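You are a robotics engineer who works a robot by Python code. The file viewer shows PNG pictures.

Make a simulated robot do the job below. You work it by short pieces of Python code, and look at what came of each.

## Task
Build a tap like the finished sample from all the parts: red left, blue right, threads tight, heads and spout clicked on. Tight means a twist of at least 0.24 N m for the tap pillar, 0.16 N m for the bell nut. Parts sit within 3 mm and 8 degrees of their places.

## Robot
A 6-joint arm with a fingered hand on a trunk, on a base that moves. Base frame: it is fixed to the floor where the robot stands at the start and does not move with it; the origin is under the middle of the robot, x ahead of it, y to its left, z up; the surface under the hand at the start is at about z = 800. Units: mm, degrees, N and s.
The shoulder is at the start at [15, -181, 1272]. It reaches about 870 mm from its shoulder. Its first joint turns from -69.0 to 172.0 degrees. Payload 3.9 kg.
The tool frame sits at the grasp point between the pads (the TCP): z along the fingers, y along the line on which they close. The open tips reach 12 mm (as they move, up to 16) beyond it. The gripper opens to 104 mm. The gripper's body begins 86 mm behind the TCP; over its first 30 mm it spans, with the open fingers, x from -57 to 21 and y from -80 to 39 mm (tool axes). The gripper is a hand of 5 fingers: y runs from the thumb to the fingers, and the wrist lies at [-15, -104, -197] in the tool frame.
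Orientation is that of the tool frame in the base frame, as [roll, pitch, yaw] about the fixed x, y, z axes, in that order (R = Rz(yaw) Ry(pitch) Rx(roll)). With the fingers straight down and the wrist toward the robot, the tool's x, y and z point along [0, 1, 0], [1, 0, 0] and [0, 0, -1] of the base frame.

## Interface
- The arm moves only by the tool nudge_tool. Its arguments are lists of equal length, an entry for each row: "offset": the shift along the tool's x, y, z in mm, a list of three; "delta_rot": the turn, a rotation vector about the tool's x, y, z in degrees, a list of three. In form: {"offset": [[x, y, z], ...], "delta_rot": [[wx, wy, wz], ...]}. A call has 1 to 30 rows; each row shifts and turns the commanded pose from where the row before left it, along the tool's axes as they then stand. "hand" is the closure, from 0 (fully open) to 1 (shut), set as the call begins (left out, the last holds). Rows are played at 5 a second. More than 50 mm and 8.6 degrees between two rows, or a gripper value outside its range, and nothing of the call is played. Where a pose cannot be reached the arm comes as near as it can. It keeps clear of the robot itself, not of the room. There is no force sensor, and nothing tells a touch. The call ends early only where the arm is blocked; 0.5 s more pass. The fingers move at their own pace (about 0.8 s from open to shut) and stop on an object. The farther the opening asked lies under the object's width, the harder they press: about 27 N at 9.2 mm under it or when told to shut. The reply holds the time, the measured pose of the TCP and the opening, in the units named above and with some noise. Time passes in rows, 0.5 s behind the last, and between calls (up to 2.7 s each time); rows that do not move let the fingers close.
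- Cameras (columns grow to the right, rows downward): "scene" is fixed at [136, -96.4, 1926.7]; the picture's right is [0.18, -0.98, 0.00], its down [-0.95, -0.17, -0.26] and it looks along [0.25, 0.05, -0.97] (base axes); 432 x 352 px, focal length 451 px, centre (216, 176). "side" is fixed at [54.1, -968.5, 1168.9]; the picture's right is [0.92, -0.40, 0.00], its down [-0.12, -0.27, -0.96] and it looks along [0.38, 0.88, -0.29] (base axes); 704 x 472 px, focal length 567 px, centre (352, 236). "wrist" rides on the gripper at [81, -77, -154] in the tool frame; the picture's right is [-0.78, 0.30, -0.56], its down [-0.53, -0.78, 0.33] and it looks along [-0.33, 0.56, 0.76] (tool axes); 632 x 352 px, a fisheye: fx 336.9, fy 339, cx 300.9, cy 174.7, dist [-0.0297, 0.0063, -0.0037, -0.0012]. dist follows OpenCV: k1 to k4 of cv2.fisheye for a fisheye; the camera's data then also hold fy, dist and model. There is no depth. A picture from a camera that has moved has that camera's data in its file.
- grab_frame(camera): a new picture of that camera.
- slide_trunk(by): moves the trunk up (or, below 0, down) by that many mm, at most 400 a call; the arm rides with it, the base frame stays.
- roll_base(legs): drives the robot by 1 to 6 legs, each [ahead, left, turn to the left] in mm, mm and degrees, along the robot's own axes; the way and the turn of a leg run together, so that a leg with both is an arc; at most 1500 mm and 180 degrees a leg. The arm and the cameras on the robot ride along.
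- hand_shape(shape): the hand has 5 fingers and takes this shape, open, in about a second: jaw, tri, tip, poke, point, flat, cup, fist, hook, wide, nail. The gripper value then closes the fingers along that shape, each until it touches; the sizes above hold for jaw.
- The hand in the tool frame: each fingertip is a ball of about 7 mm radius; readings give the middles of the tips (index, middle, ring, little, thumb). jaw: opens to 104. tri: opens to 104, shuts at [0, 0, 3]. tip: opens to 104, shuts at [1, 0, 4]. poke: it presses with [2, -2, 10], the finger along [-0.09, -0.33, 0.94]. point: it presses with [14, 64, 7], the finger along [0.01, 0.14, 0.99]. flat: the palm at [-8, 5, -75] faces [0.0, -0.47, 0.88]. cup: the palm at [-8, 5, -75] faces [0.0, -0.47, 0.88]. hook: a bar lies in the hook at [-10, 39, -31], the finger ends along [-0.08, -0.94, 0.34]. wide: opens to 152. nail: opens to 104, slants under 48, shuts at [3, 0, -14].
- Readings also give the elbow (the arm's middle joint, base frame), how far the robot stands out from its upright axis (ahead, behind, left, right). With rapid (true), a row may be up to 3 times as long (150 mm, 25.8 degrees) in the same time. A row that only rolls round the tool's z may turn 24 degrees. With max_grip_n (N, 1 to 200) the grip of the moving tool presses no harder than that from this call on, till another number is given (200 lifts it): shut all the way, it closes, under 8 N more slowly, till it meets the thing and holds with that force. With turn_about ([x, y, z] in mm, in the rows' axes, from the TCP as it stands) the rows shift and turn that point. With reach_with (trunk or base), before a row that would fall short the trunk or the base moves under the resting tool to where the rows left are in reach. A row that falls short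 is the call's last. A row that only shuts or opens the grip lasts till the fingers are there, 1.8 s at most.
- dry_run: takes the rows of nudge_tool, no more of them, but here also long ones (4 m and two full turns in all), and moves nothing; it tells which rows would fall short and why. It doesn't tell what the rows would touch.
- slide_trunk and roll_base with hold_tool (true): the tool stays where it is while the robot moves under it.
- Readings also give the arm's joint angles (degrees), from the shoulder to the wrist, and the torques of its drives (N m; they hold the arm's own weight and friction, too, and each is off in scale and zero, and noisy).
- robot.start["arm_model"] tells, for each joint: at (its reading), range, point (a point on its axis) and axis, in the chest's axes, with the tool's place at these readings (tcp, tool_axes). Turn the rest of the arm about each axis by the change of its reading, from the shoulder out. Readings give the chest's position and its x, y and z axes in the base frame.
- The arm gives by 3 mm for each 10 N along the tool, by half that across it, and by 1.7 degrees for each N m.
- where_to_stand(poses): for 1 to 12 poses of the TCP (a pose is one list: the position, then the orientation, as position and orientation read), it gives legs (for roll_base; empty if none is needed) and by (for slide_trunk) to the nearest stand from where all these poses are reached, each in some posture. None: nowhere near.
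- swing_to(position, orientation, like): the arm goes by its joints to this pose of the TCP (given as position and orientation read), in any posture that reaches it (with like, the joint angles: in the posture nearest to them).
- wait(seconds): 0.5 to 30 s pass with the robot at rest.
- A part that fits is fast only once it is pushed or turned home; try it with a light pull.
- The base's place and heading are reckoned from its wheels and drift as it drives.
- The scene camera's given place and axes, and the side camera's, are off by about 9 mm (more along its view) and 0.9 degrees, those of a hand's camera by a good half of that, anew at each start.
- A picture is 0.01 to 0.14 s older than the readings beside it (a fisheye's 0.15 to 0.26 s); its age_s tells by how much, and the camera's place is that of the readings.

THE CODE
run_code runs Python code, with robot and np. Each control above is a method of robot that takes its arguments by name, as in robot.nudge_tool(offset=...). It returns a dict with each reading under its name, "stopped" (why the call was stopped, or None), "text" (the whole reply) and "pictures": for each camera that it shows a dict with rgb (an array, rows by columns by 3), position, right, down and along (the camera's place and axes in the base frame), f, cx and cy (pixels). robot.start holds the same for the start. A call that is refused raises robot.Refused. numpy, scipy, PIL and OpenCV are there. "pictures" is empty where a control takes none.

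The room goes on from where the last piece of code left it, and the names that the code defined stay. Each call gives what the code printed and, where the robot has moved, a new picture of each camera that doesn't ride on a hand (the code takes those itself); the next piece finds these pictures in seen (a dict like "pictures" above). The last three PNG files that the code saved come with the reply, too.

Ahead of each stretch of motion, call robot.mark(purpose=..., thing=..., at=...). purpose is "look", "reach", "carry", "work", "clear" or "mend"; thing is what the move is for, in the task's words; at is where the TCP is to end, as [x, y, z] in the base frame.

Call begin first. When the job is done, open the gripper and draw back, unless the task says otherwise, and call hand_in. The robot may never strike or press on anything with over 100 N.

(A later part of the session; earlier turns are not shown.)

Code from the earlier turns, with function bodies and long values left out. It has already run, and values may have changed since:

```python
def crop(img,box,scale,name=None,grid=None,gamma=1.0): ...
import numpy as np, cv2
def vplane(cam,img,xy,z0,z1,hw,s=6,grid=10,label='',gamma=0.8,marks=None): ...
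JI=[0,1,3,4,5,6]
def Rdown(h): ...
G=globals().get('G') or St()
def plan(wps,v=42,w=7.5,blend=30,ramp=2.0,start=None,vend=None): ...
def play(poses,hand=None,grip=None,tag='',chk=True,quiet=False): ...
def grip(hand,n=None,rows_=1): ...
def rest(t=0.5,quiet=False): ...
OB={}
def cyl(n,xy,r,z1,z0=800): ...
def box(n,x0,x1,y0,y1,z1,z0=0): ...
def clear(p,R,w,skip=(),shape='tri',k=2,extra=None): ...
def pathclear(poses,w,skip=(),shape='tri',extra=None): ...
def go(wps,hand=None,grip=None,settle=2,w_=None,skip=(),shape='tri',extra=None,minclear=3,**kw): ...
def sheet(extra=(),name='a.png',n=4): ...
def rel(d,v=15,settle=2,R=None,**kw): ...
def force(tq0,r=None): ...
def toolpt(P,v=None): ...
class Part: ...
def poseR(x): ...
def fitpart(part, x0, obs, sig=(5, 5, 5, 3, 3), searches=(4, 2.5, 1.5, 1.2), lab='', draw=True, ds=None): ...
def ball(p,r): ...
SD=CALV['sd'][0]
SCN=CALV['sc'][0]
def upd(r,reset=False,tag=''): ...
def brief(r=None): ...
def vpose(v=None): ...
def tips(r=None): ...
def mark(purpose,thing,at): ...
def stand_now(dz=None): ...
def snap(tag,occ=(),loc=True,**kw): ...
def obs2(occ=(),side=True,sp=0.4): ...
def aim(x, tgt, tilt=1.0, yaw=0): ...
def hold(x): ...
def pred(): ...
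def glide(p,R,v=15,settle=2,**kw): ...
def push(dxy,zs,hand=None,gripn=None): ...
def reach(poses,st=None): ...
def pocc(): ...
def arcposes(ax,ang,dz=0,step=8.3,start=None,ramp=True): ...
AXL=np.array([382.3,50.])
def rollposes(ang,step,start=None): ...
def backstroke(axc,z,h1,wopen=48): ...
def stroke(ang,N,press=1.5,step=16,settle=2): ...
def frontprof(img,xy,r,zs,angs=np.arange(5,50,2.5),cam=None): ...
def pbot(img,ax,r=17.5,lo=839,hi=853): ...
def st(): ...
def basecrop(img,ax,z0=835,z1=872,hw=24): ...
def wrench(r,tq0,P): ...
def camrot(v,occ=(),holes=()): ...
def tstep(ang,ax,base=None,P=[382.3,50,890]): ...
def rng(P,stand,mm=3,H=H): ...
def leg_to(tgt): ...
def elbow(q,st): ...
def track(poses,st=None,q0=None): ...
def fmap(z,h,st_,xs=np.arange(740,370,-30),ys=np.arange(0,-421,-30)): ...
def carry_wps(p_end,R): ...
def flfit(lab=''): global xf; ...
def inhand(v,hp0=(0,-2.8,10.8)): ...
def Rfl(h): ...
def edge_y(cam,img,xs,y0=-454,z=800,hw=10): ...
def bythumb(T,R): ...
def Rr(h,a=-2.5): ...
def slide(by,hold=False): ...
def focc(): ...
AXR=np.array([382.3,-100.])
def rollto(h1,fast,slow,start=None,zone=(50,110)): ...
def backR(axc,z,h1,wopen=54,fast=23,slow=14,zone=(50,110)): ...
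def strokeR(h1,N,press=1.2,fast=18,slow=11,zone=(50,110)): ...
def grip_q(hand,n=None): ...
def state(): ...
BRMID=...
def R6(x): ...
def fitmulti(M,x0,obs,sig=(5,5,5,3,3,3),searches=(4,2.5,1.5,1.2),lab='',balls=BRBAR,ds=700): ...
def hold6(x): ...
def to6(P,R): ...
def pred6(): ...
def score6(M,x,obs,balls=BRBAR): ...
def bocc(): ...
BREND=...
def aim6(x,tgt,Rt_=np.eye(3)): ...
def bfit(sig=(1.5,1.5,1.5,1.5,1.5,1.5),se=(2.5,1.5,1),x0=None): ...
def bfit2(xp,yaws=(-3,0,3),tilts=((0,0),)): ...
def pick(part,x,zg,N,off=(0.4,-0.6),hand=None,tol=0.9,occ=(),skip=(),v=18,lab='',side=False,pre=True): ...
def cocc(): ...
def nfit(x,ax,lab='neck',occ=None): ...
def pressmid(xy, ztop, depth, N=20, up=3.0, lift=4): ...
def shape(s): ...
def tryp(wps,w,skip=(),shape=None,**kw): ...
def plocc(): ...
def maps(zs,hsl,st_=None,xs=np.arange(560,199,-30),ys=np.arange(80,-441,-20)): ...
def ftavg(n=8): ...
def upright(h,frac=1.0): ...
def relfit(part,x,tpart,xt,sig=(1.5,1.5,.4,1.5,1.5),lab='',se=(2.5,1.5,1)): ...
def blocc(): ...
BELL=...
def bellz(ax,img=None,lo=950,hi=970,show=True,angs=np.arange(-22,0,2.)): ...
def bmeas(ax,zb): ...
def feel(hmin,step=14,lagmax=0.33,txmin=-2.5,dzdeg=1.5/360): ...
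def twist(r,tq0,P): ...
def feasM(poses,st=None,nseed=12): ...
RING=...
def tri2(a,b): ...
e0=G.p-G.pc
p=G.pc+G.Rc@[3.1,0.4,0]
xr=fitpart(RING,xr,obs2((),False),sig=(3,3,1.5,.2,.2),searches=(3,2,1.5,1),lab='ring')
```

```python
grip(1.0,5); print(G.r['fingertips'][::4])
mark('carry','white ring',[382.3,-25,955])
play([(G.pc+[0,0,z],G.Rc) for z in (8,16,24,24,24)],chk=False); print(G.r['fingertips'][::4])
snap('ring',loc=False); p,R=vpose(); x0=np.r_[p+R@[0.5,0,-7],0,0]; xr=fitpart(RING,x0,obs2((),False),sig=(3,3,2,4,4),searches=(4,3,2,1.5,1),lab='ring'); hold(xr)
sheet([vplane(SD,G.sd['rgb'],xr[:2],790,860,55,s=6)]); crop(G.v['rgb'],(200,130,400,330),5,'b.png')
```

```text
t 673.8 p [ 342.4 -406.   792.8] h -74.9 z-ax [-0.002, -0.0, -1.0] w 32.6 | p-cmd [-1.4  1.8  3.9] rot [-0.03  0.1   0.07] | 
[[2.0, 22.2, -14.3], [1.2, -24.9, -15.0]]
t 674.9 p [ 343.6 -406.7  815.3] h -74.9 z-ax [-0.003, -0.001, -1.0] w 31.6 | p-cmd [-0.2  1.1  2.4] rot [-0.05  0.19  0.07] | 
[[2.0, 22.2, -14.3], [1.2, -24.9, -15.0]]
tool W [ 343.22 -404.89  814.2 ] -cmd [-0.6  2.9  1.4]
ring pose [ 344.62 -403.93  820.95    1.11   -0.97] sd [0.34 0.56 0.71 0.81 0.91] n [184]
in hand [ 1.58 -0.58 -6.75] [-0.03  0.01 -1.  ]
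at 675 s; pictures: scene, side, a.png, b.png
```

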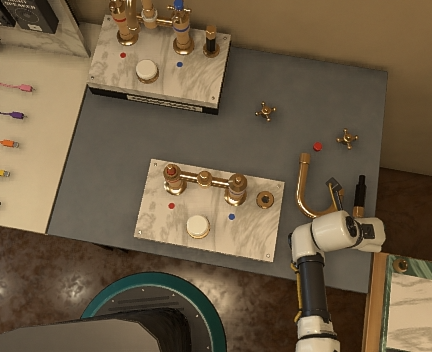

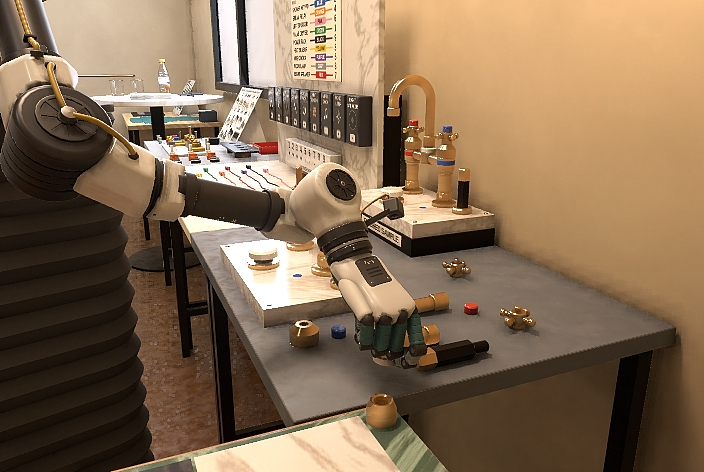

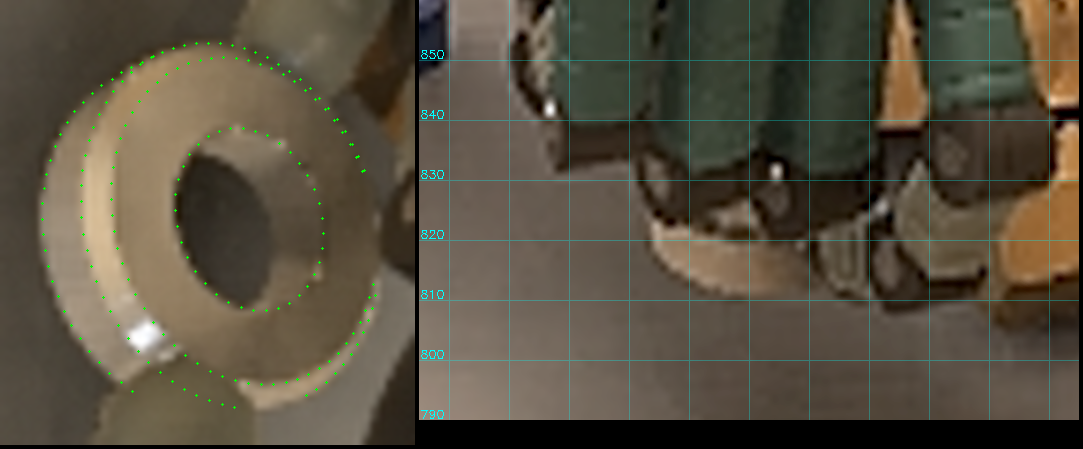

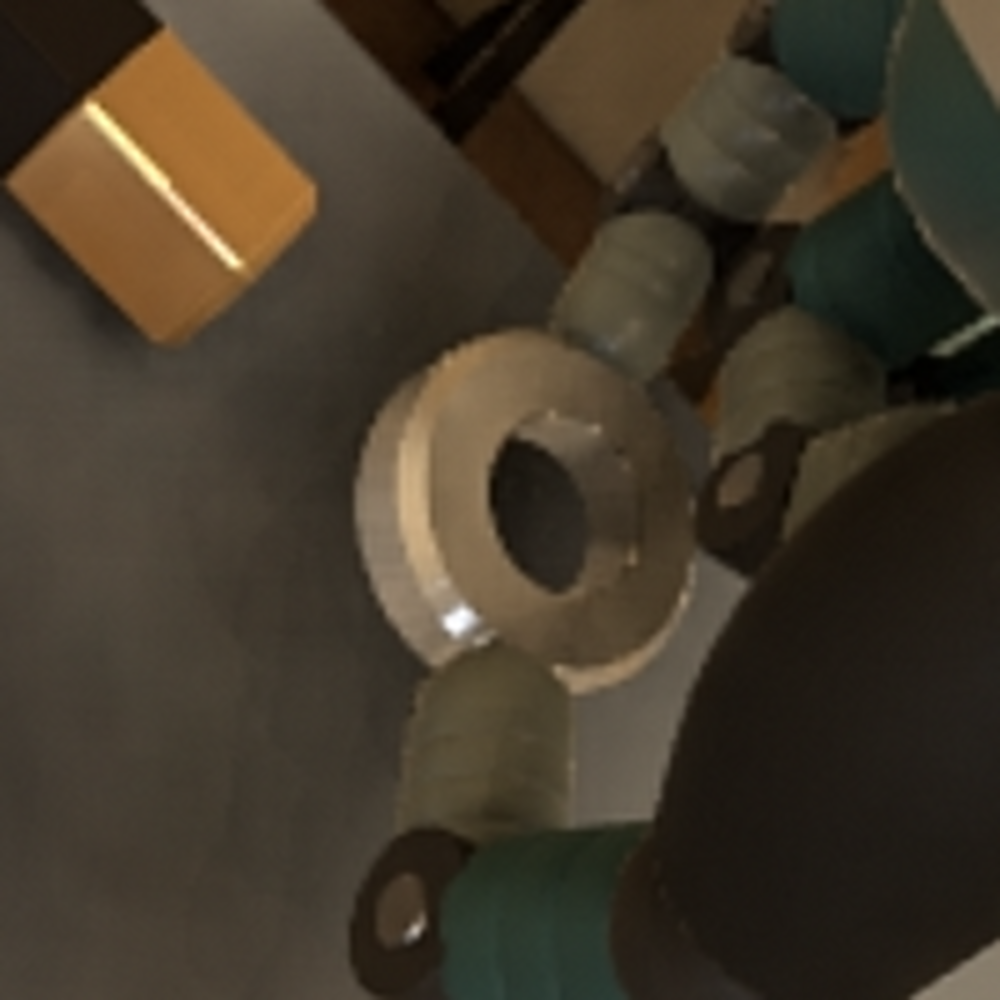

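```python
Rf=upright(20,0.5); pf=np.r_[382.3,-25,977]-Rf@G.hp
wps=[([350,-395,850],Rdown(-73)),([410,-320,905],Rdown(-55)),([465,-190,970],Rdown(-18)),([455,-60,988],Rdown(14)),([405,-28,984],Rf),(pf,Rf)]
P=tryp(wps,60,('brC.p',),shape='tip',blend=30,v=34)
ex=[[15*np.cos(a),15*np.sin(a),-12,5] for a in np.arange(0,6.2,0.5)]
go(wps,shape='tip',w_=60,skip=('brC.p',),settle=3,blend=30,v=34)
print(BRMID.prof)
def rocc(): return [ball(pred()[:3]+[0,0,5],24)]
snap('ring',rocc()); xr=fitpart(RING,pred(),obs2((),True),sig=(2,2,2,3,3),searches=(3,2,1.5,1),lab='ring'); hold(xr)
xw,tw=relfit(RING,xr,BRMID,np.r_[382.3,-25,912,0,0],lab='ring'); sheet(n=3)
```

```text
18 q2 [42. 45. 45. 44. 42. 41. 39. 37. 35. 33. 30. 27. 23. 19. 15. 11.  9.  9.] 
margin [33. 30. 30. 31. 33. 34. 35. 35. 35. 34. 34. 33. 31. 28. 24. 19. 16. 15.] err 0.0
[(3.3, 'table'), (11.9, 'bellR.i'), (18.5, 'cartB.i')]
clear [(3.3, 'table'), (11.9, 'bellR.i'), (18.5, 'cartB.i')] 18
t 679.2 p [385.8 -24.1 973. ] h 19.8 z-ax [0.006, -0.007, -1.0] w 31.5 | p-cmd [2.4 2.3 2.7] rot [ 0.13  0.24 -0.23] | 
[[ 0.   1. ]
 [17.3  1. ]
 [17.3 27.2]
 [16.5 28. ]
 [ 8.7 28. ]
 [ 8.7 58. ]
 [ 7.8 59. ]
 [ 0.  59. ]]
locate d [ 1.52 -1.73 -0.13 -0.06 -0.04  0.06] n 118 e 0.10 sd [0.49 0.5  0.46]
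tool W [386.87 -25.28 974.56] -cmd [3.4 1.1 4.3]
ring pose [385.1  -23.97 981.7   -0.52   1.1 ] sd [0.27 0.19 0.27 0.8  0.69] n [181, 153]
in hand [ 1.76 -1.19 -7.17] [-0.01  0.03 -1.  ]
wrist: part [385.15 -23.94 981.69  -0.21   1.01] tgt [382.79 -25.02 912.  ] d [-2.36 -1.08]  | across side view: wrist -1.88 side -1.51 side z 981.58 rt [ 0.94 -0.33]
at 679 s; pictures: scene, side, a.png
```

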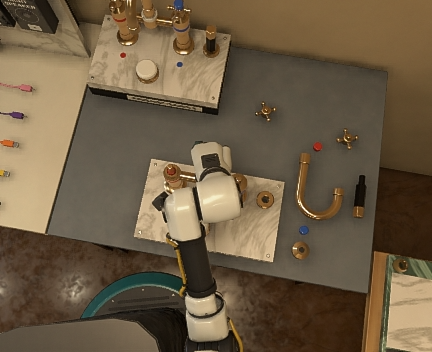

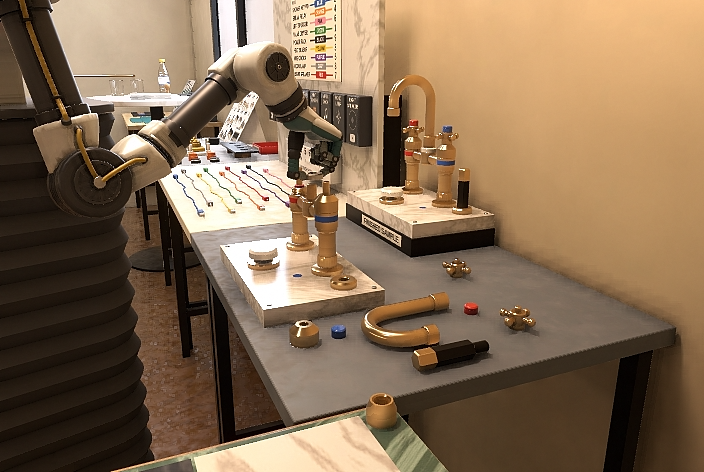

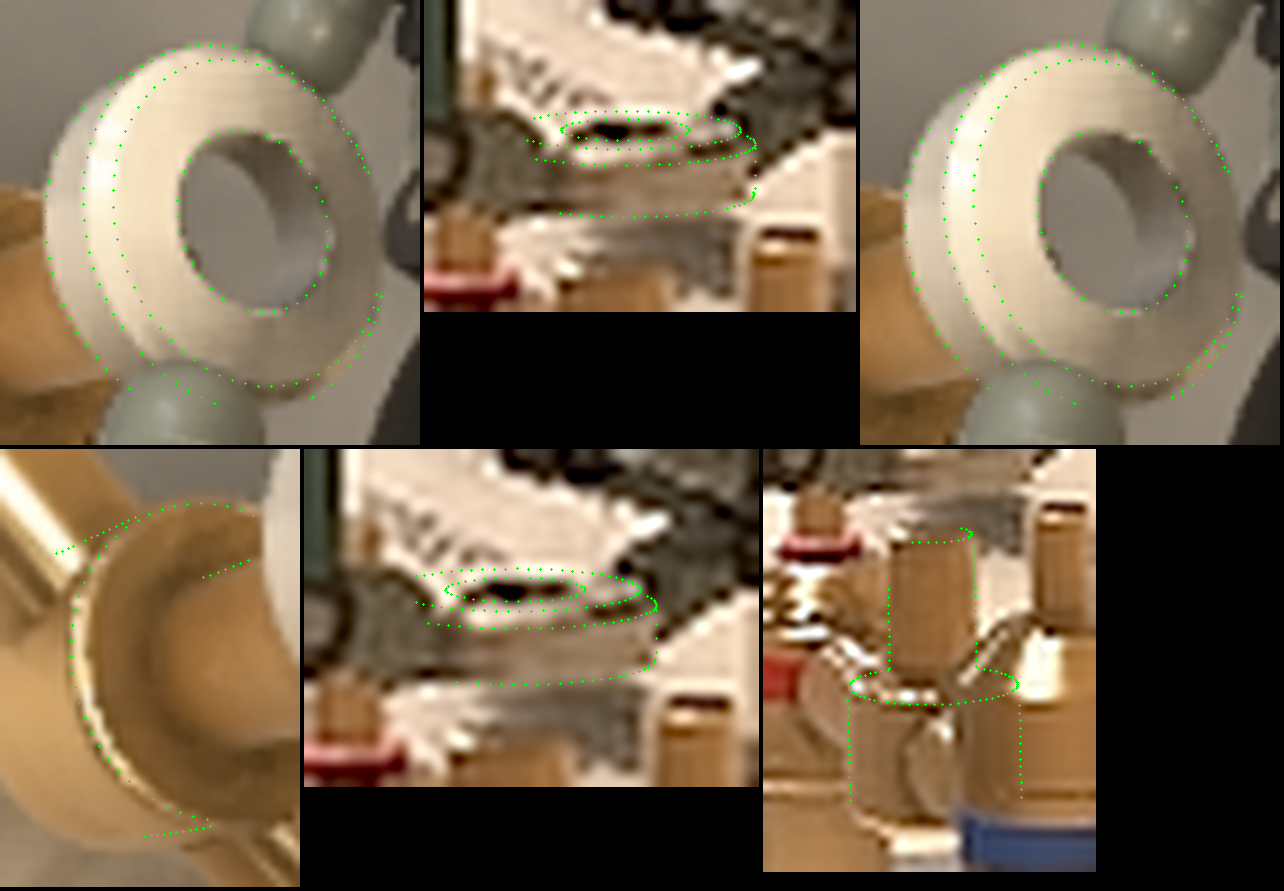

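```python
BRMID=Part([(0,1),(17.9,1),(17.9,27.2),(17.1,28),(8.8,28),(8.8,58),(7.9,59),(0,59)],circ=[(17.6,27.7),(8.5,58.6)],sil=[((17.9,2),(17.9,27)),((8.8,29),(8.8,57.5))])
hold(xw); rel(np.array([-2.0,-0.9,-8.0]),v=10,settle=3)
snap('ring',rocc()); xw,tw=relfit(RING,pred(),BRMID,np.r_[382.3,-25,912,0,0],lab='ring'); sheet(n=4)
```

```text
in hand [ 1.77 -1.13 -7.15] [-0.01  0.02 -1.  ]
t 680.5 p [379.6 -26.  966.8] h 19.8 z-ax [0.006, -0.007, -1.0] w 31.5 | p-cmd [-1.8  1.3  4.5] rot [ 0.13  0.24 -0.23] | 
locate d [ 1.61 -0.75  0.23 -0.03 -0.04  0.02] n 120 e 0.11 sd [0.48 0.48 0.45]
tool W [382.36 -26.23 966.26] -cmd [0.9 1.  4. ]
wrist: part [380.78 -24.9  973.38  -0.07   1.04] tgt [382.34 -25.55 912.  ] d [ 1.56 -0.64]  | across side view: wrist 1.68 side 1.90 side z 973.56 rt [ 0.94 -0.33]
at 681 s; pictures: scene, side, a.png
```

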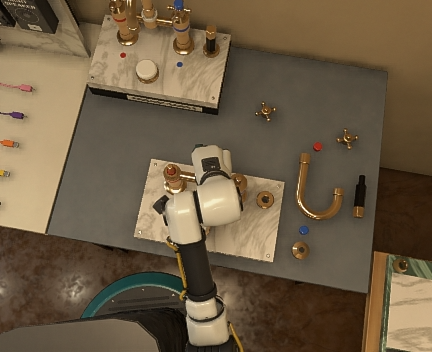

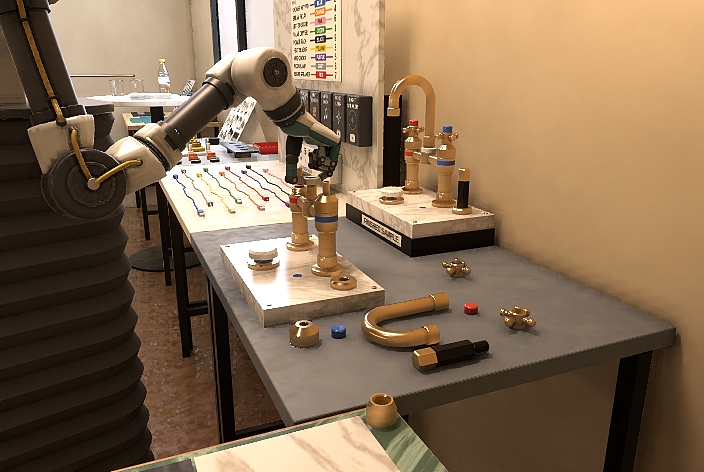

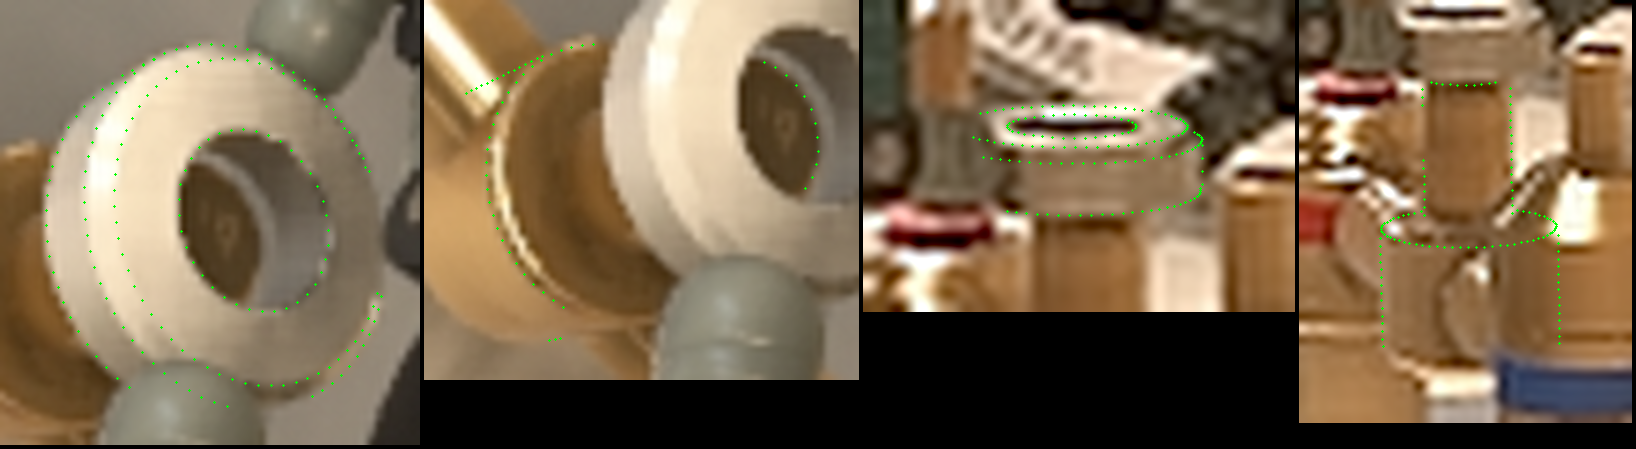

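```python
hold(xw); rel(np.array([1.4,-0.5,-0.5]),v=10,settle=3)
snap('ring',rocc()); xw,tw=relfit(RING,pred(),BRMID,np.r_[382.3,-25,912,0,0],lab='ring'); sheet(n=4)
```

```text
in hand [ 1.72 -1.01 -7.14] [-0.01  0.02 -1.  ]
t 681.4 p [383.1 -25.8 964.7] h 19.8 z-ax [0.006, -0.005, -1.0] w 31.5 | p-cmd [0.3 1.9 2.9] rot [ 0.23  0.27 -0.23] | 
locate d [ 1.44 -1.37 -1.25 -0.06 -0.03  0.02] n 116 e 0.10 sd [0.48 0.48 0.45]
tool W [384.12 -26.32 964.93] -cmd [1.3 1.4 3.2]
wrist: part [382.58 -24.99 972.03  -0.07   1.02] tgt [382.38 -25.86 912.  ] d [-0.2  -0.87]  | across side view: wrist 0.09 side -0.30 side z 972.16 rt [ 0.94 -0.33]
at 681 s; pictures: scene, side, a.png
```

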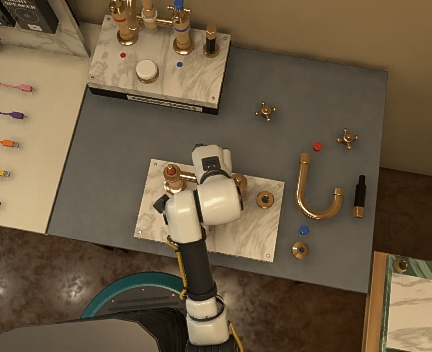

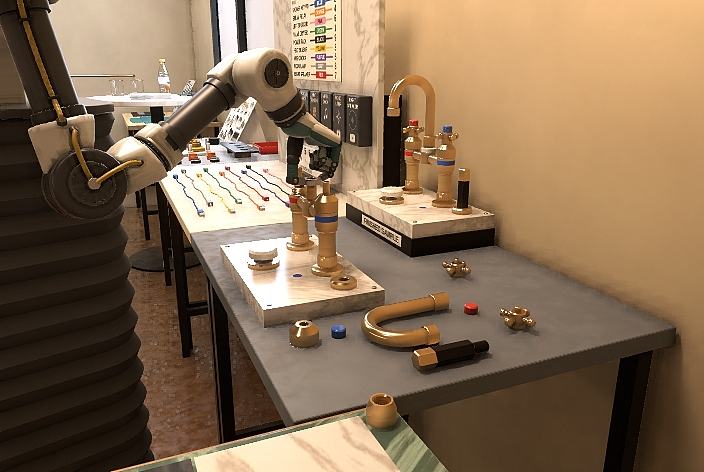

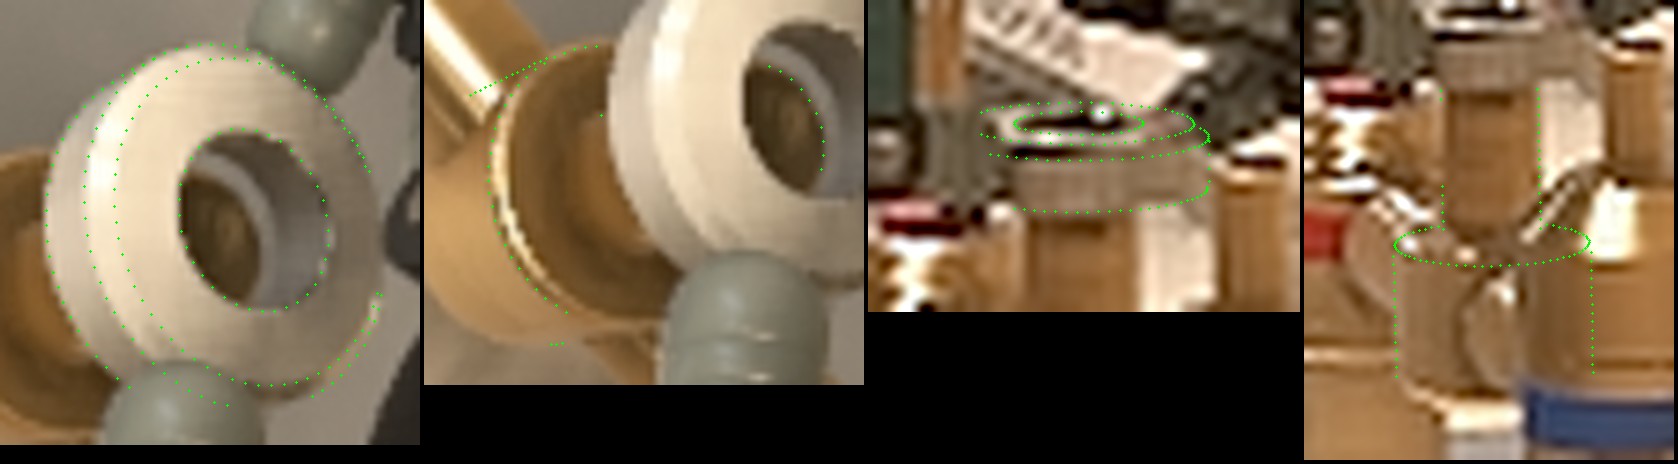

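```python
hold(xw); print(clear(G.pc+[0,0,-10],G.Rc,60,('brC.p',),'tip',3))
push([-0.2,-0.6],[1.5,3.5,6,9,12,14,14,14])
snap('ring',rocc()); xr=fitpart(RING,pred(),obs2((),True),sig=(2,2,2,3,3),searches=(3,2,1.5,1),lab='ring'); sheet([vplane(SD,G.sd['rgb'],[382.3,-25],925,1010,55,s=6)])
```

```text
in hand [ 1.71 -0.97 -7.12] [-0.01  0.02 -1.  ]
[(13.7, 'brC'), (21.3, 'cartB.i'), (22.1, 'bellR.i')]
t 683.1 p [383.2 -27.1 949.2] h 19.8 z-ax [0.006, -0.007, -1.0] w 31.4 | p-cmd [0.5 1.2 1.4] rot [ 0.13  0.24 -0.23] | 
force [-0.1  0.4  0.4] give [ 0.2 -0.7 -1.5]
locate d [-0.52 -0.27 -0.61 -0.02  0.02  0.08] n 103 e 0.11 sd [0.45 0.46 0.44]
tool W [384.19 -27.94 949.68] -cmd [1.5 0.4 1.9]
ring pose [382.23 -26.18 957.15   0.93   1.43] sd [0.26 0.19 0.27 0.77 0.61] n [176, 157]
at 683 s; pictures: scene, side, a.png
```

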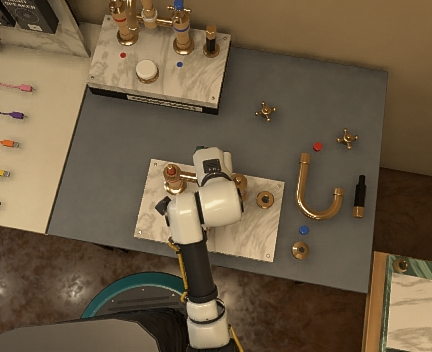

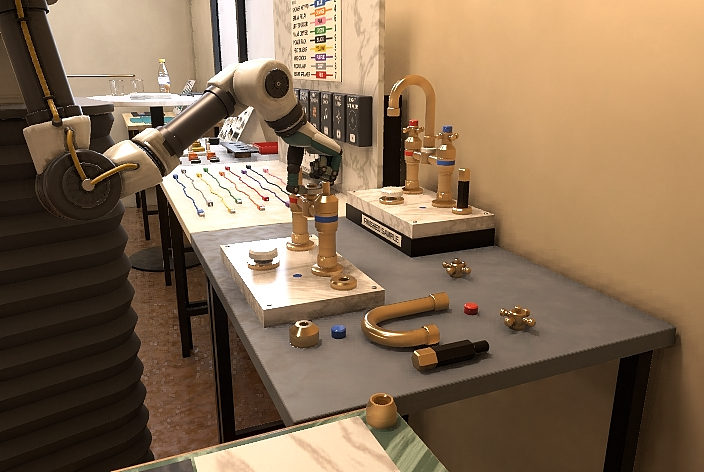

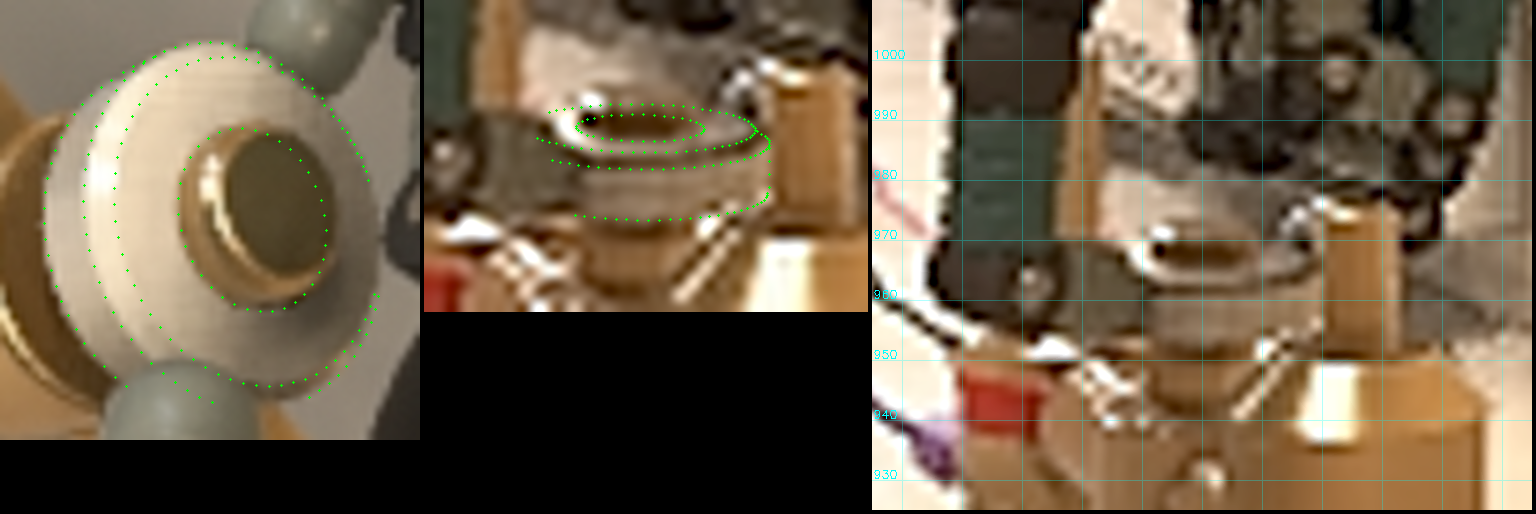

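```python
push([0,0],[3,6.5,9,9])
mark('clear','white ring',[382.3,-25,990])
p=G.pc.copy()
play([(p,G.Rc)]*2+[(p+[0,0,z],G.Rc) for z in (6,20,38,48,50,50,50)],hand=1-47/104,chk=False)
snap('ring',[ball([382.3,-25,950],24)]); xr=fitpart(RING,np.r_[382.3,-25,940,0,0],obs2([(BRMID,np.r_[382.3,-25,912,0,0]),(BELL,np.r_[AXR,940,0,0])],True),sig=(2,2,2,3,3),searches=(3,2,1.5,1),lab='ring'); sheet([vplane(SD,G.sd['rgb'],[382.3,-25],915,1000,55,s=6)])
```

```text
t 684.0 p [382.9 -27.4 940.1] h 19.8 z-ax [0.006, -0.005, -1.0] w 31.4 | p-cmd [0.2 0.9 1.3] rot [ 0.23  0.27 -0.23] | 
force [-0.9  0.1  0.8] give [-0.3 -0.3 -0.1]
t 686.6 p [383.3 -27.4 991.5] h 19.8 z-ax [0.006, -0.005, -1.0] w 47.6 | p-cmd [0.6 0.9 2.7] rot [ 0.23  0.27 -0.23] | 
locate d [ 0.35 -0.82 -0.77 -0.04 -0.01  0.08] n 136 e 0.11 sd [0.51 0.51 0.47]
tool W [384.37 -27.69 990.26] -cmd [1.7 0.7 1.5]
ring pose [382.41 -25.34 942.09   0.47   1.56] sd [0.24 0.22 0.37 1.1  1.07] n [132, 98]
at 687 s; pictures: scene, side, a.png
```

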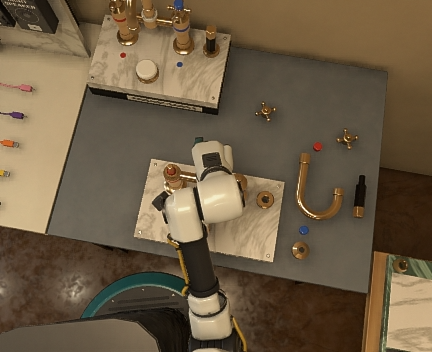

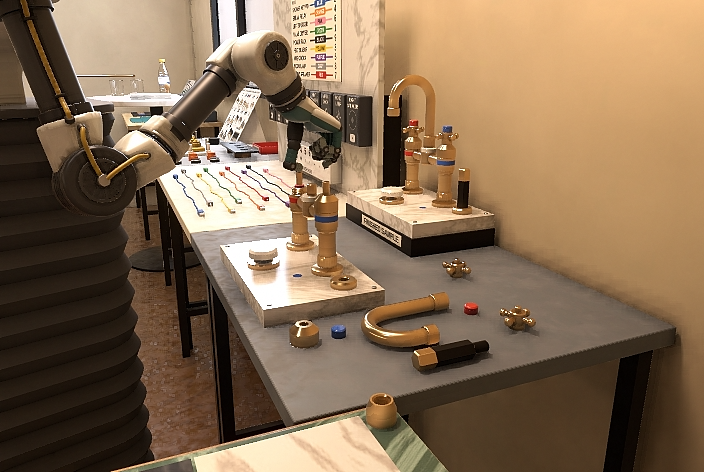

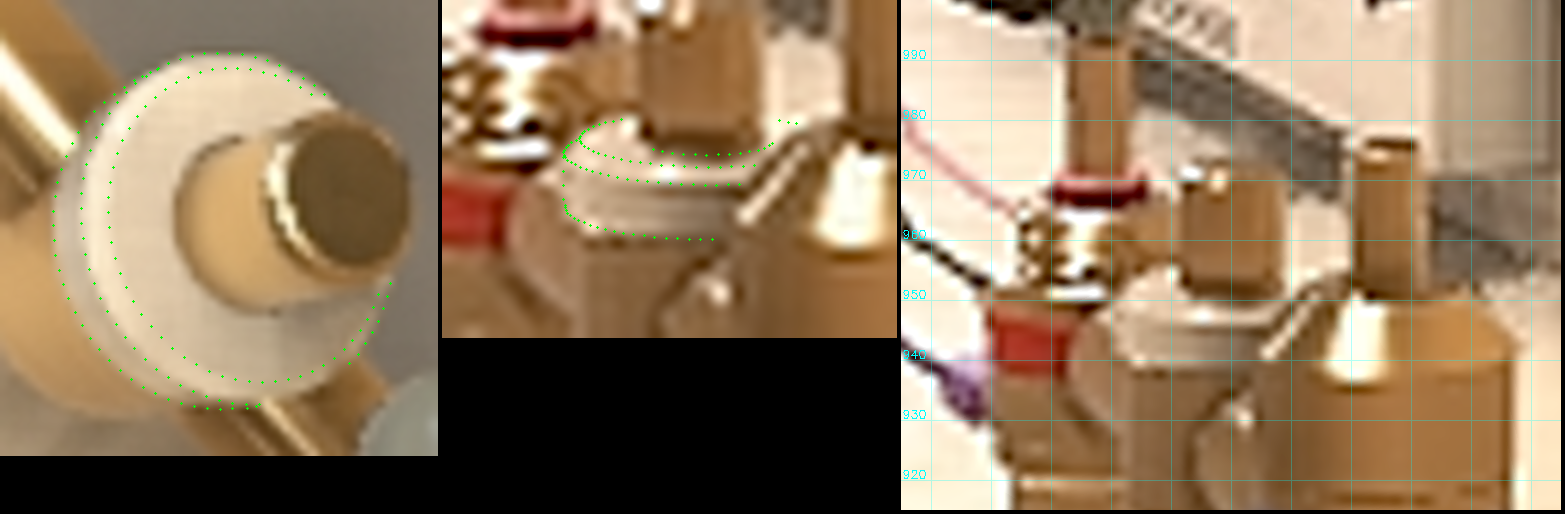

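```python
cyl('ring.i',[382.3,-25],19.5,952,940)
for h in (80,90,100,110): print(h,clear([278.5,-279.8,813],Rdown(h),56,('bell2','table'),'tri',3),reach([([278.5,-279.8,z],Rdown(h)) for z in (813,850,880)])[0])
wps=[([350,-25,1003],Rdown(45)),([300,-55,985],Rdown(80)),([283,-130,915],Rdown(100)),([280,-230,868],Rdown(105)),([278.5,-279.8,848],Rdown(105))]
P=tryp(wps,56,('bell2',),shape='tri')
t=track(P); q_=np.zeros(7); q_[JI]=t[-1,:6]
wps2=[([279,-275,845],Rdown(105)),([283,-200,885],Rdown(105)),([292,-110,960],Rdown(102)),([325,-85,1018],Rdown(100)),([395,-85,1018],Rdown(100))]
P2=plan(wps2,start=(np.array([278.5,-279.8,813.]),Rdown(105))); t=track(P2,q0=q_); print(t[:,1].round(0),t[:,7].round(0)); print(pathclear(P2,33,('bell2','table'),'tri',ex))
```

```text
80 [(3.4, 'plate'), (26.8, 'capB'), (41.3, 'spout')] [ 13.   1. -14.]
90 [(4.1, 'plate'), (28.7, 'capB'), (45.8, 'spout')] [16.  7. -5.]
100 [(3.4, 'plate'), (31.7, 'capB'), (50.3, 'spout')] [20. 11.  2.]
110 [(4.2, 'plate'), (31.2, 'capB'), (53.5, 'spout')] [23. 15.  8.]
17 q2 [11. 14. 19. 24. 31. 38. 45. 50. 55. 59. 61. 61. 63. 63. 63. 62. 61.] 
margin [17. 15. 14. 12. 11. 11. 12. 12. 13. 16. 14. 14. 12. 12. 12. 13. 14.] err 0.0
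[(16.0, 'plate'), (17.0, 'brC.p'), (21.4, 'bellR.i')]
[56. 61. 63. 64. 65. 64. 61. 58. 48. 42. 40.] [19. 14. 12. 11. 10. 11. 14. 17. 18. 12. 10.]
[(-13.3, 'bellR.i'), (-11.2, 'cartB.i'), (-3.7, 'brB.n')]
at 687 s; pictures: none, as the robot has not moved
```

```python
exb=[[14*np.cos(a),-1.8+14*np.sin(a),5,7] for a in np.arange(0,6.2,0.5)]
for wps2 in ([([279,-275,845],Rdown(105)),([280,-190,890],Rdown(105)),([285,-100,975],Rdown(102)),([305,-75,1015],Rdown(100)),([345,-80,1018],Rdown(100)),([395,-85,1018],Rdown(100))],
             [([279,-275,845],Rdown(105)),([280,-190,890],Rdown(105)),([285,-90,965],Rdown(100)),([310,-45,1010],Rdown(95)),([360,-55,1018],Rdown(95)),([395,-85,1018],Rdown(100))]):
    P2=plan(wps2,start=(np.array([278.5,-279.8,813.]),Rdown(105)),blend=20); t=track(P2,q0=q_); print(t[:,1].round(0),t[:,7].round(0)); print(pathclear(P2,33,('bell2','table'),'tri',exb))
res=[]
for bx in (-115,-100,-90):
  for by in (240,255,265):
    for bh in (12,15,18):
        s_=(bx,by,bh,71); a=rng([382.3,50,952],s_,H=np.arange(-100,140,5)); b=rng([382.3,50,1008],s_,H=np.arange(-100,140,5))
        if a and b: res.append((a[1]-a[0],bx,by,bh,a,b,round(np.hypot(232-bx,293-by))))
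res.sort(reverse=True); print(res[:8])
```

```text
[56. 61. 63. 64. 65. 67. 66. 63. 55. 47. 42. 40.] [19. 14. 12. 11. 10.  8.  9. 12. 20. 17. 11. 10.]
[(-11.4, 'bellR.i'), (-11.2, 'cartB.i'), (-7.3, 'brB.n')]
[56. 61. 63. 64. 65. 64. 60. 54. 46. 42. 41. 40.] [19. 14. 12. 11. 10. 11. 15. 19. 21. 16. 11. 10.]
[(-11.5, 'bellR.i'), (-11.2, 'cartB.i'), (-7.3, 'brB.n')]
[(195, -90, 265, 18, (-75, 120), (-60, 25), 323), (195, -90, 255, 18, (-75, 120), (-60, 35), 324), (195, -90, 240, 18, (-80, 115), (-60, 115), 326), (195, -100, 255, 15, (-85, 110), (-70, 105), 334), (195, -100, 240, 18, (-80, 115), (-65, 115), 336), (195, -100, 240, 15, (-85, 110), (-70, 105), 336), (195, -115, 265, 18, (-80, 115), (-60, 110), 348), (195, -115, 265, 15, (-85, 110), (-70, 105), 348)]
at 687 s; pictures: none, as the robot has not moved
```

```python
wps2=[([279,-275,845],Rdown(105)),([280,-190,890],Rdown(105)),([290,-100,970],Rdown(102)),([325,-75,1015],Rdown(100)),([395,-85,1018],Rdown(100))]
P2=plan(wps2,start=(np.array([278.5,-279.8,813.]),Rdown(105)),blend=25); t=track(P2,q0=q_); print(t[:,7].round(0))
print([clear(p,R,33,('bell2','table'),'tri',1,exb)[0] for p,R in P2])
```

```text
[19. 14. 12. 11. 10. 10. 14. 20. 17. 12. 10.]
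[(12.3, 'plate'), (17.0, 'plate'), (27.8, 'plate'), (48.4, 'plate'), (36.1, 'bellR.i'), (26.9, 'bellR.i'), (40.4, 'cartB.i'), (37.2, 'bellR.i'), (19.3, 'cartB.i'), (16.6, 'cartB.i'), (17.0, 'cartB.i')]
at 687 s; pictures: none, as the robot has not moved
```

```python
mark('reach','bell nut',[278.5,-279.8,814])
play([(G.pc+[-3,0,6],Rdown(23)),(G.pc+[-10,0,12],Rdown(29))],chk=False,quiet=True)
shape('tri')
wps=[([345,-28,1003],Rdown(48)),([300,-55,985],Rdown(80)),([283,-130,915],Rdown(100)),([280,-230,870],Rdown(105)),([278.5,-280.5,850],Rdown(105))]
go(wps,hand=0.49,skip=('bell2',),settle=3)
snap('bell2',loc=False); xb=fitpart(BELL,np.r_[278.5,-279.8,800,0,0],obs2((),False),sig=(5,5,.6,.2,.2),searches=(5,3,2,1.5,1),lab='bell2'); sheet(); print(toolpt(xb[:3]))
```

```text
t 688.4 p [ 372.5  -27.  1003.9] h 28.9 z-ax [-0.005, -0.001, -1.0] w 95.8 | p-cmd [-0.2  1.4  3.1] rot [-0.06  0.31 -0.13] | 
clear [(18.6, 'plate'), (19.9, 'brC.p'), (21.6, 'bellR.i')] 16
t 692.4 p [ 277.3 -278.4  851.6] h 104.8 z-ax [-0.002, -0.0, -1.0] w 53.1 | p-cmd [-1.2  2.1  1.6] rot [-0.03  0.1  -0.23] | 
tool W [ 277.7  -278.26  852.91] -cmd [-0.8  2.2  2.9]
bell2 pose [ 277.82 -278.3   800.26    0.01   -0.06] sd [0.18 0.27 0.51 0.19 0.19] n [191]
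[-0.11 -0.14 52.65]
at 692 s; pictures: scene, side, a.png
```

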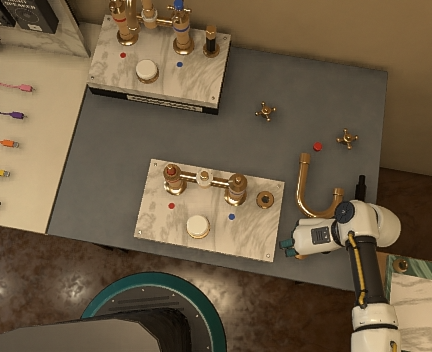

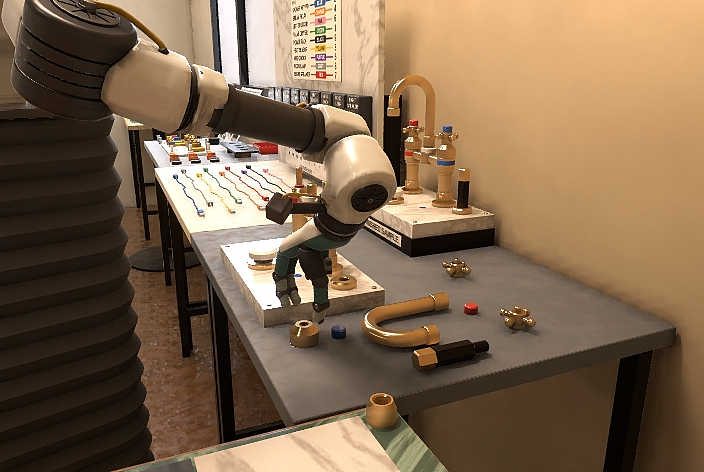

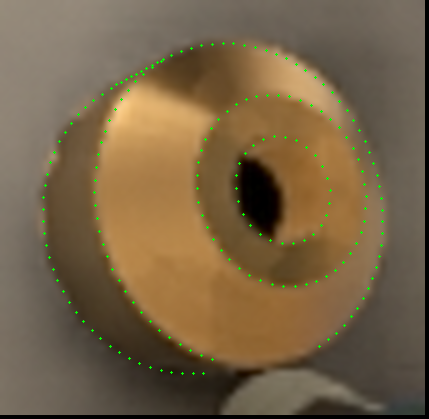

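```python
def pick(part,x,zg,N,off=(0.4,-0.6),hand=None,tol=0.9,ztol=1.6,occ=(),skip=(),v=18,lab='',side=False,pre=True,zt=3.5):
    tgt=np.r_[off,zt]
    if pre:
        d=toolpt(x[:3]+[0,0,zg])-tgt; w=G.Rc@d
        go([(G.pc+w*[1,1,0.35],G.Rc),(G.pc+w,G.Rc)],hand=hand,skip=skip,v=v,blend=8,settle=2,shape=G.shape,minclear=0)
    for k in range(3):
        snap(lab,loc=False); x=fitpart(part,x,obs2(occ,side),sig=(3,3,.6,.2,.2),searches=(3,2,1.5,1),lab=lab,draw=k==0); d=toolpt(x[:3]+[0,0,zg])-tgt; print('off',d.round(1))
        if (abs(d[0])<tol and abs(d[1])<2*tol and abs(d[2])<ztol) or k==2: break
        rel(G.Rc@(d*[.8,.8,.8]),settle=2)
    grip(1.0,N); print(G.r['fingertips'][::4])
    snap(lab,loc=False); x=fitpart(part,x,obs2(occ,side),sig=(2,2,.8,2,2),searches=(3,2,1.5,1),lab=lab); hold(x); return x
xb=pick(BELL,xb,12,12,off=(0.0,-1.5),hand=0.51,tol=1.2,ztol=2.2,skip=('bell2','table'),lab='bell2'); sheet(); tp=((tips()[[0,1,4]]-xb[:3])@poseR(xb)); print(G.r['width'],tp.round(1),np.hypot(*tp[:,:2].T).round(1))
```

```text
clear [(4.1, 'plate'), (33.0, 'capB'), (52.1, 'spout')] 5
t 693.9 p [ 278.2 -279.3  814.1] h 104.7 z-ax [-0.002, 0.001, -1.0] w 52.1 | p-cmd [-0.  -0.2  1.2] rot [ 0.07  0.12 -0.33] | 
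tool W [ 279.02 -277.32  814.43] -cmd [0.8 1.8 1.6]
bell2 pose [ 277.1  -277.2   800.4     0.03   -0.11] sd [0.17 0.26 0.42 0.19 0.19] n [210]
off [ 1.8  2.1 -1.5]
t 694.6 p [ 276.6 -277.4  815.8] h 104.8 z-ax [-0.002, -0.0, -1.0] w 52.1 | p-cmd [0.2 0.5 1.7] rot [-0.03  0.1  -0.23] | 
tool W [ 276.41 -277.93  814.85] -cmd [ 0.  -0.   0.8]
bell2 pose [ 276.89 -279.54  800.53    0.03   -0.15] sd [0.17 0.25 0.4  0.19 0.19] n [204]
off [-0.  -0.2 -1.2]
t 696.2 p [ 276.8 -277.5  815.6] h 104.7 z-ax [-0.002, -0.0, -1.0] w 34.8 | p-cmd [0.4 0.4 1.5] rot [-0.03  0.1  -0.33] | 
[[9.2, 23.1, 4.3], [0.3, -26.7, 2.9]]
tool W [ 276.61 -278.    814.66] -cmd [ 0.2 -0.1  0.6]
bell2 pose [ 277.02 -278.36  800.58   -0.03   -0.48] sd [0.25 0.41 0.49 0.62 0.53] n [172]
in hand [-0.3  -0.46 14.09] [ 0.01  0.   -1.  ]
34.8 [[-15.1  20.4   9.9]
 [  2.4  25.2   9.9]
 [  6.2 -25.5  11.1]] [25.3 25.3 26.3]
at 696 s; pictures: scene, side, a.png
```

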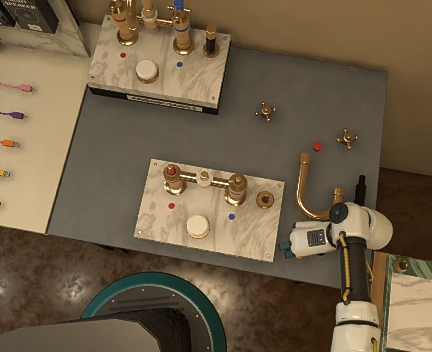

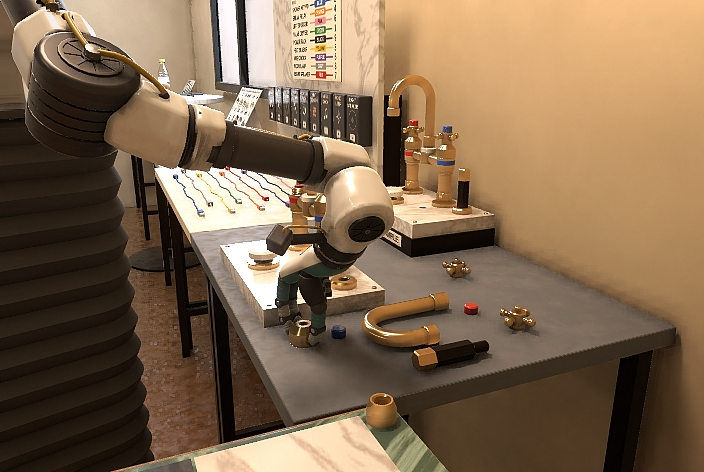

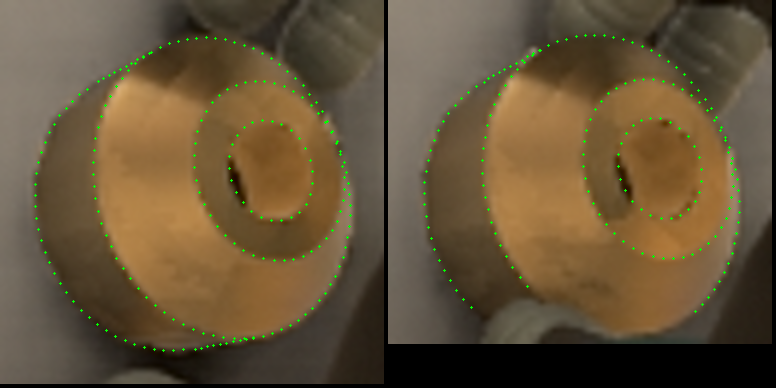

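```python
OB.pop('bell2')
mark('carry','bell nut',[382.3,50,958])
exb=[[14*np.cos(a),-0.5+14*np.sin(a),7,7] for a in np.arange(0,6.2,0.5)]
wps2=[([277,-276,850],Rdown(105)),([280,-190,895],Rdown(105)),([290,-100,972],Rdown(102)),([325,-80,1017],Rdown(100)),([384,-99,1020],Rdown(100))]
go(wps2,extra=exb,skip=('table',),blend=25,settle=0)
r=robot.roll_base(legs=[leg_to((-98,243,17))]); upd(r,True); brief(); print(r['stopped'])
rest(0.5,True)
def blocc(ax=AXL): return [ball(pred()[:3]+[0,0,12],27),ball([ax[0],ax[1],972],18)]
snap('newT',blocc(),newT=True); print(stand_now())
xb=fitpart(BELL,pred(),obs2((),True),sig=(3,3,2,2,2),searches=(4,3,2,1.5,1),lab='bell2'); hold(xb); sheet(); print(G.p,G.pc)
```

```text
clear [(8.3, 'plate'), (16.1, 'cartB.i'), (21.7, 'capB')] 11
t 699.3 p [ 382.6  -96.3 1022.8] h 100.0 z-ax [-0.001, -0.002, -1.0] w 34.5 | p-cmd [-1.4  2.7  2.8] rot [-0.12  0.08 -0.03] | 
t 701.1 p [ 379.5   55.4 1023.3] h 101.7 z-ax [-0.001, -0.004, -1.0] w 34.5 | p-cmd [0. 0. 0.] rot [0. 0. 0.] | 
None
locate d [ 2.88 -2.67 -1.17 -0.01  0.03  0.36] n 143 e 0.10 sd [0.87 0.88 0.47]
T 1.13 [ 4.5 -3.4 -0.6]
tool W [ 381.03   52.26 1021.55] -cmd [-0.7 -0.9 -1.7]
(np.float64(-107.42991681222615), np.float64(241.6818032005354), np.float64(17.2267964684009), 70.41237113402057)
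bell2 pose [ 381.65   50.93 1007.43   -1.39   -0.21] sd [0.19 0.31 0.29 0.57 0.49] n [171, 140]
in hand [-0.36 -1.43 14.12] [ 0.    0.02 -1.  ]
[ 382.31   51.28 1023.07] [ 381.77   53.17 1023.27]
at 702 s; pictures: scene, side, a.png
```

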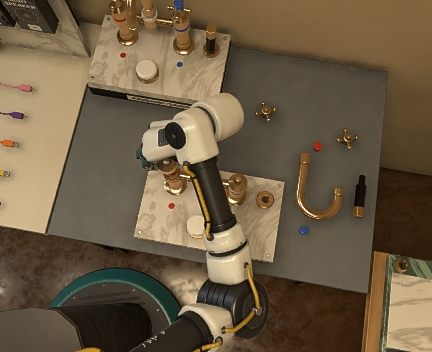

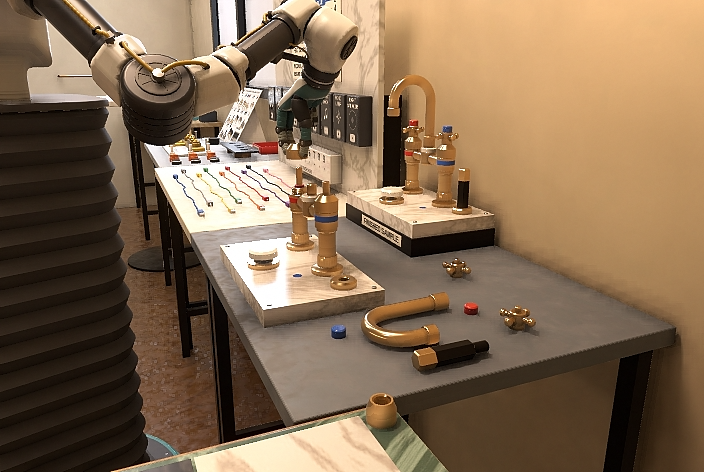

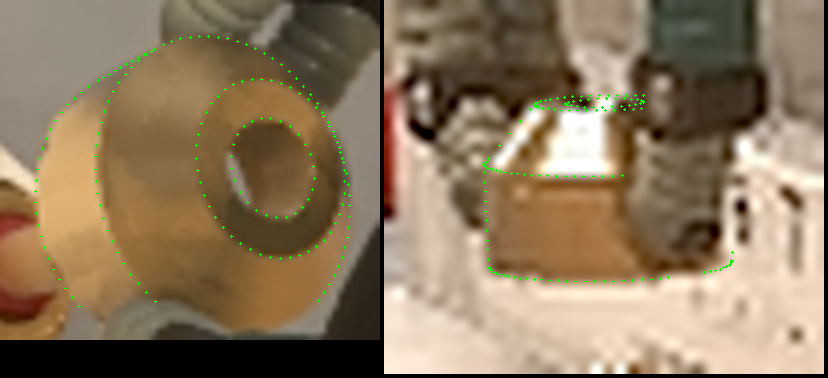

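```python
Hh=np.arange(-100,140,5); print(rng([382.3,50,988],stand_now(),H=Hh),rng([382.3,50,955],stand_now(),H=Hh))
p,R=aim(xb,[382.4,50.0,973.8],tilt=0.8,yaw=6); glide(p,R,v=16,settle=3)
snap('bell2',blocc()); xw,tw=relfit(BELL,pred(),BREND,np.r_[AXL,912,0,0],lab='bell2',sig=(1.5,1.5,.5,1.5,1.5)); sheet([vplane(SD,G.sd['rgb'],AXL,925,1010,30,s=6)],n=5)
```

```text
(-70, 110) (-80, 115)
t 703.3 p [382.7  49.8 990.6] h 108.0 z-ax [-0.009, 0.016, -1.0] w 34.5 | p-cmd [ 0.3 -2.1  0.9] rot [ 0.02  0.18 -0.  ] | 
locate d [-2.24  1.98 -0.27  0.07  0.09  0.04] n 151 e 0.10 sd [0.5  0.51 0.33]
tool W [381.12  52.75 988.57] -cmd [-1.3  0.9 -1.1]
wrist: part [381.84  51.68 974.36  -0.49  -0.05] tgt [383.1  49.9 912. ] d [ 1.26 -1.78]  | across side view: wrist 1.74 side 1.44 side z 973.60 rt [ 0.95 -0.31]
at 703 s; pictures: scene, side, a.png
```

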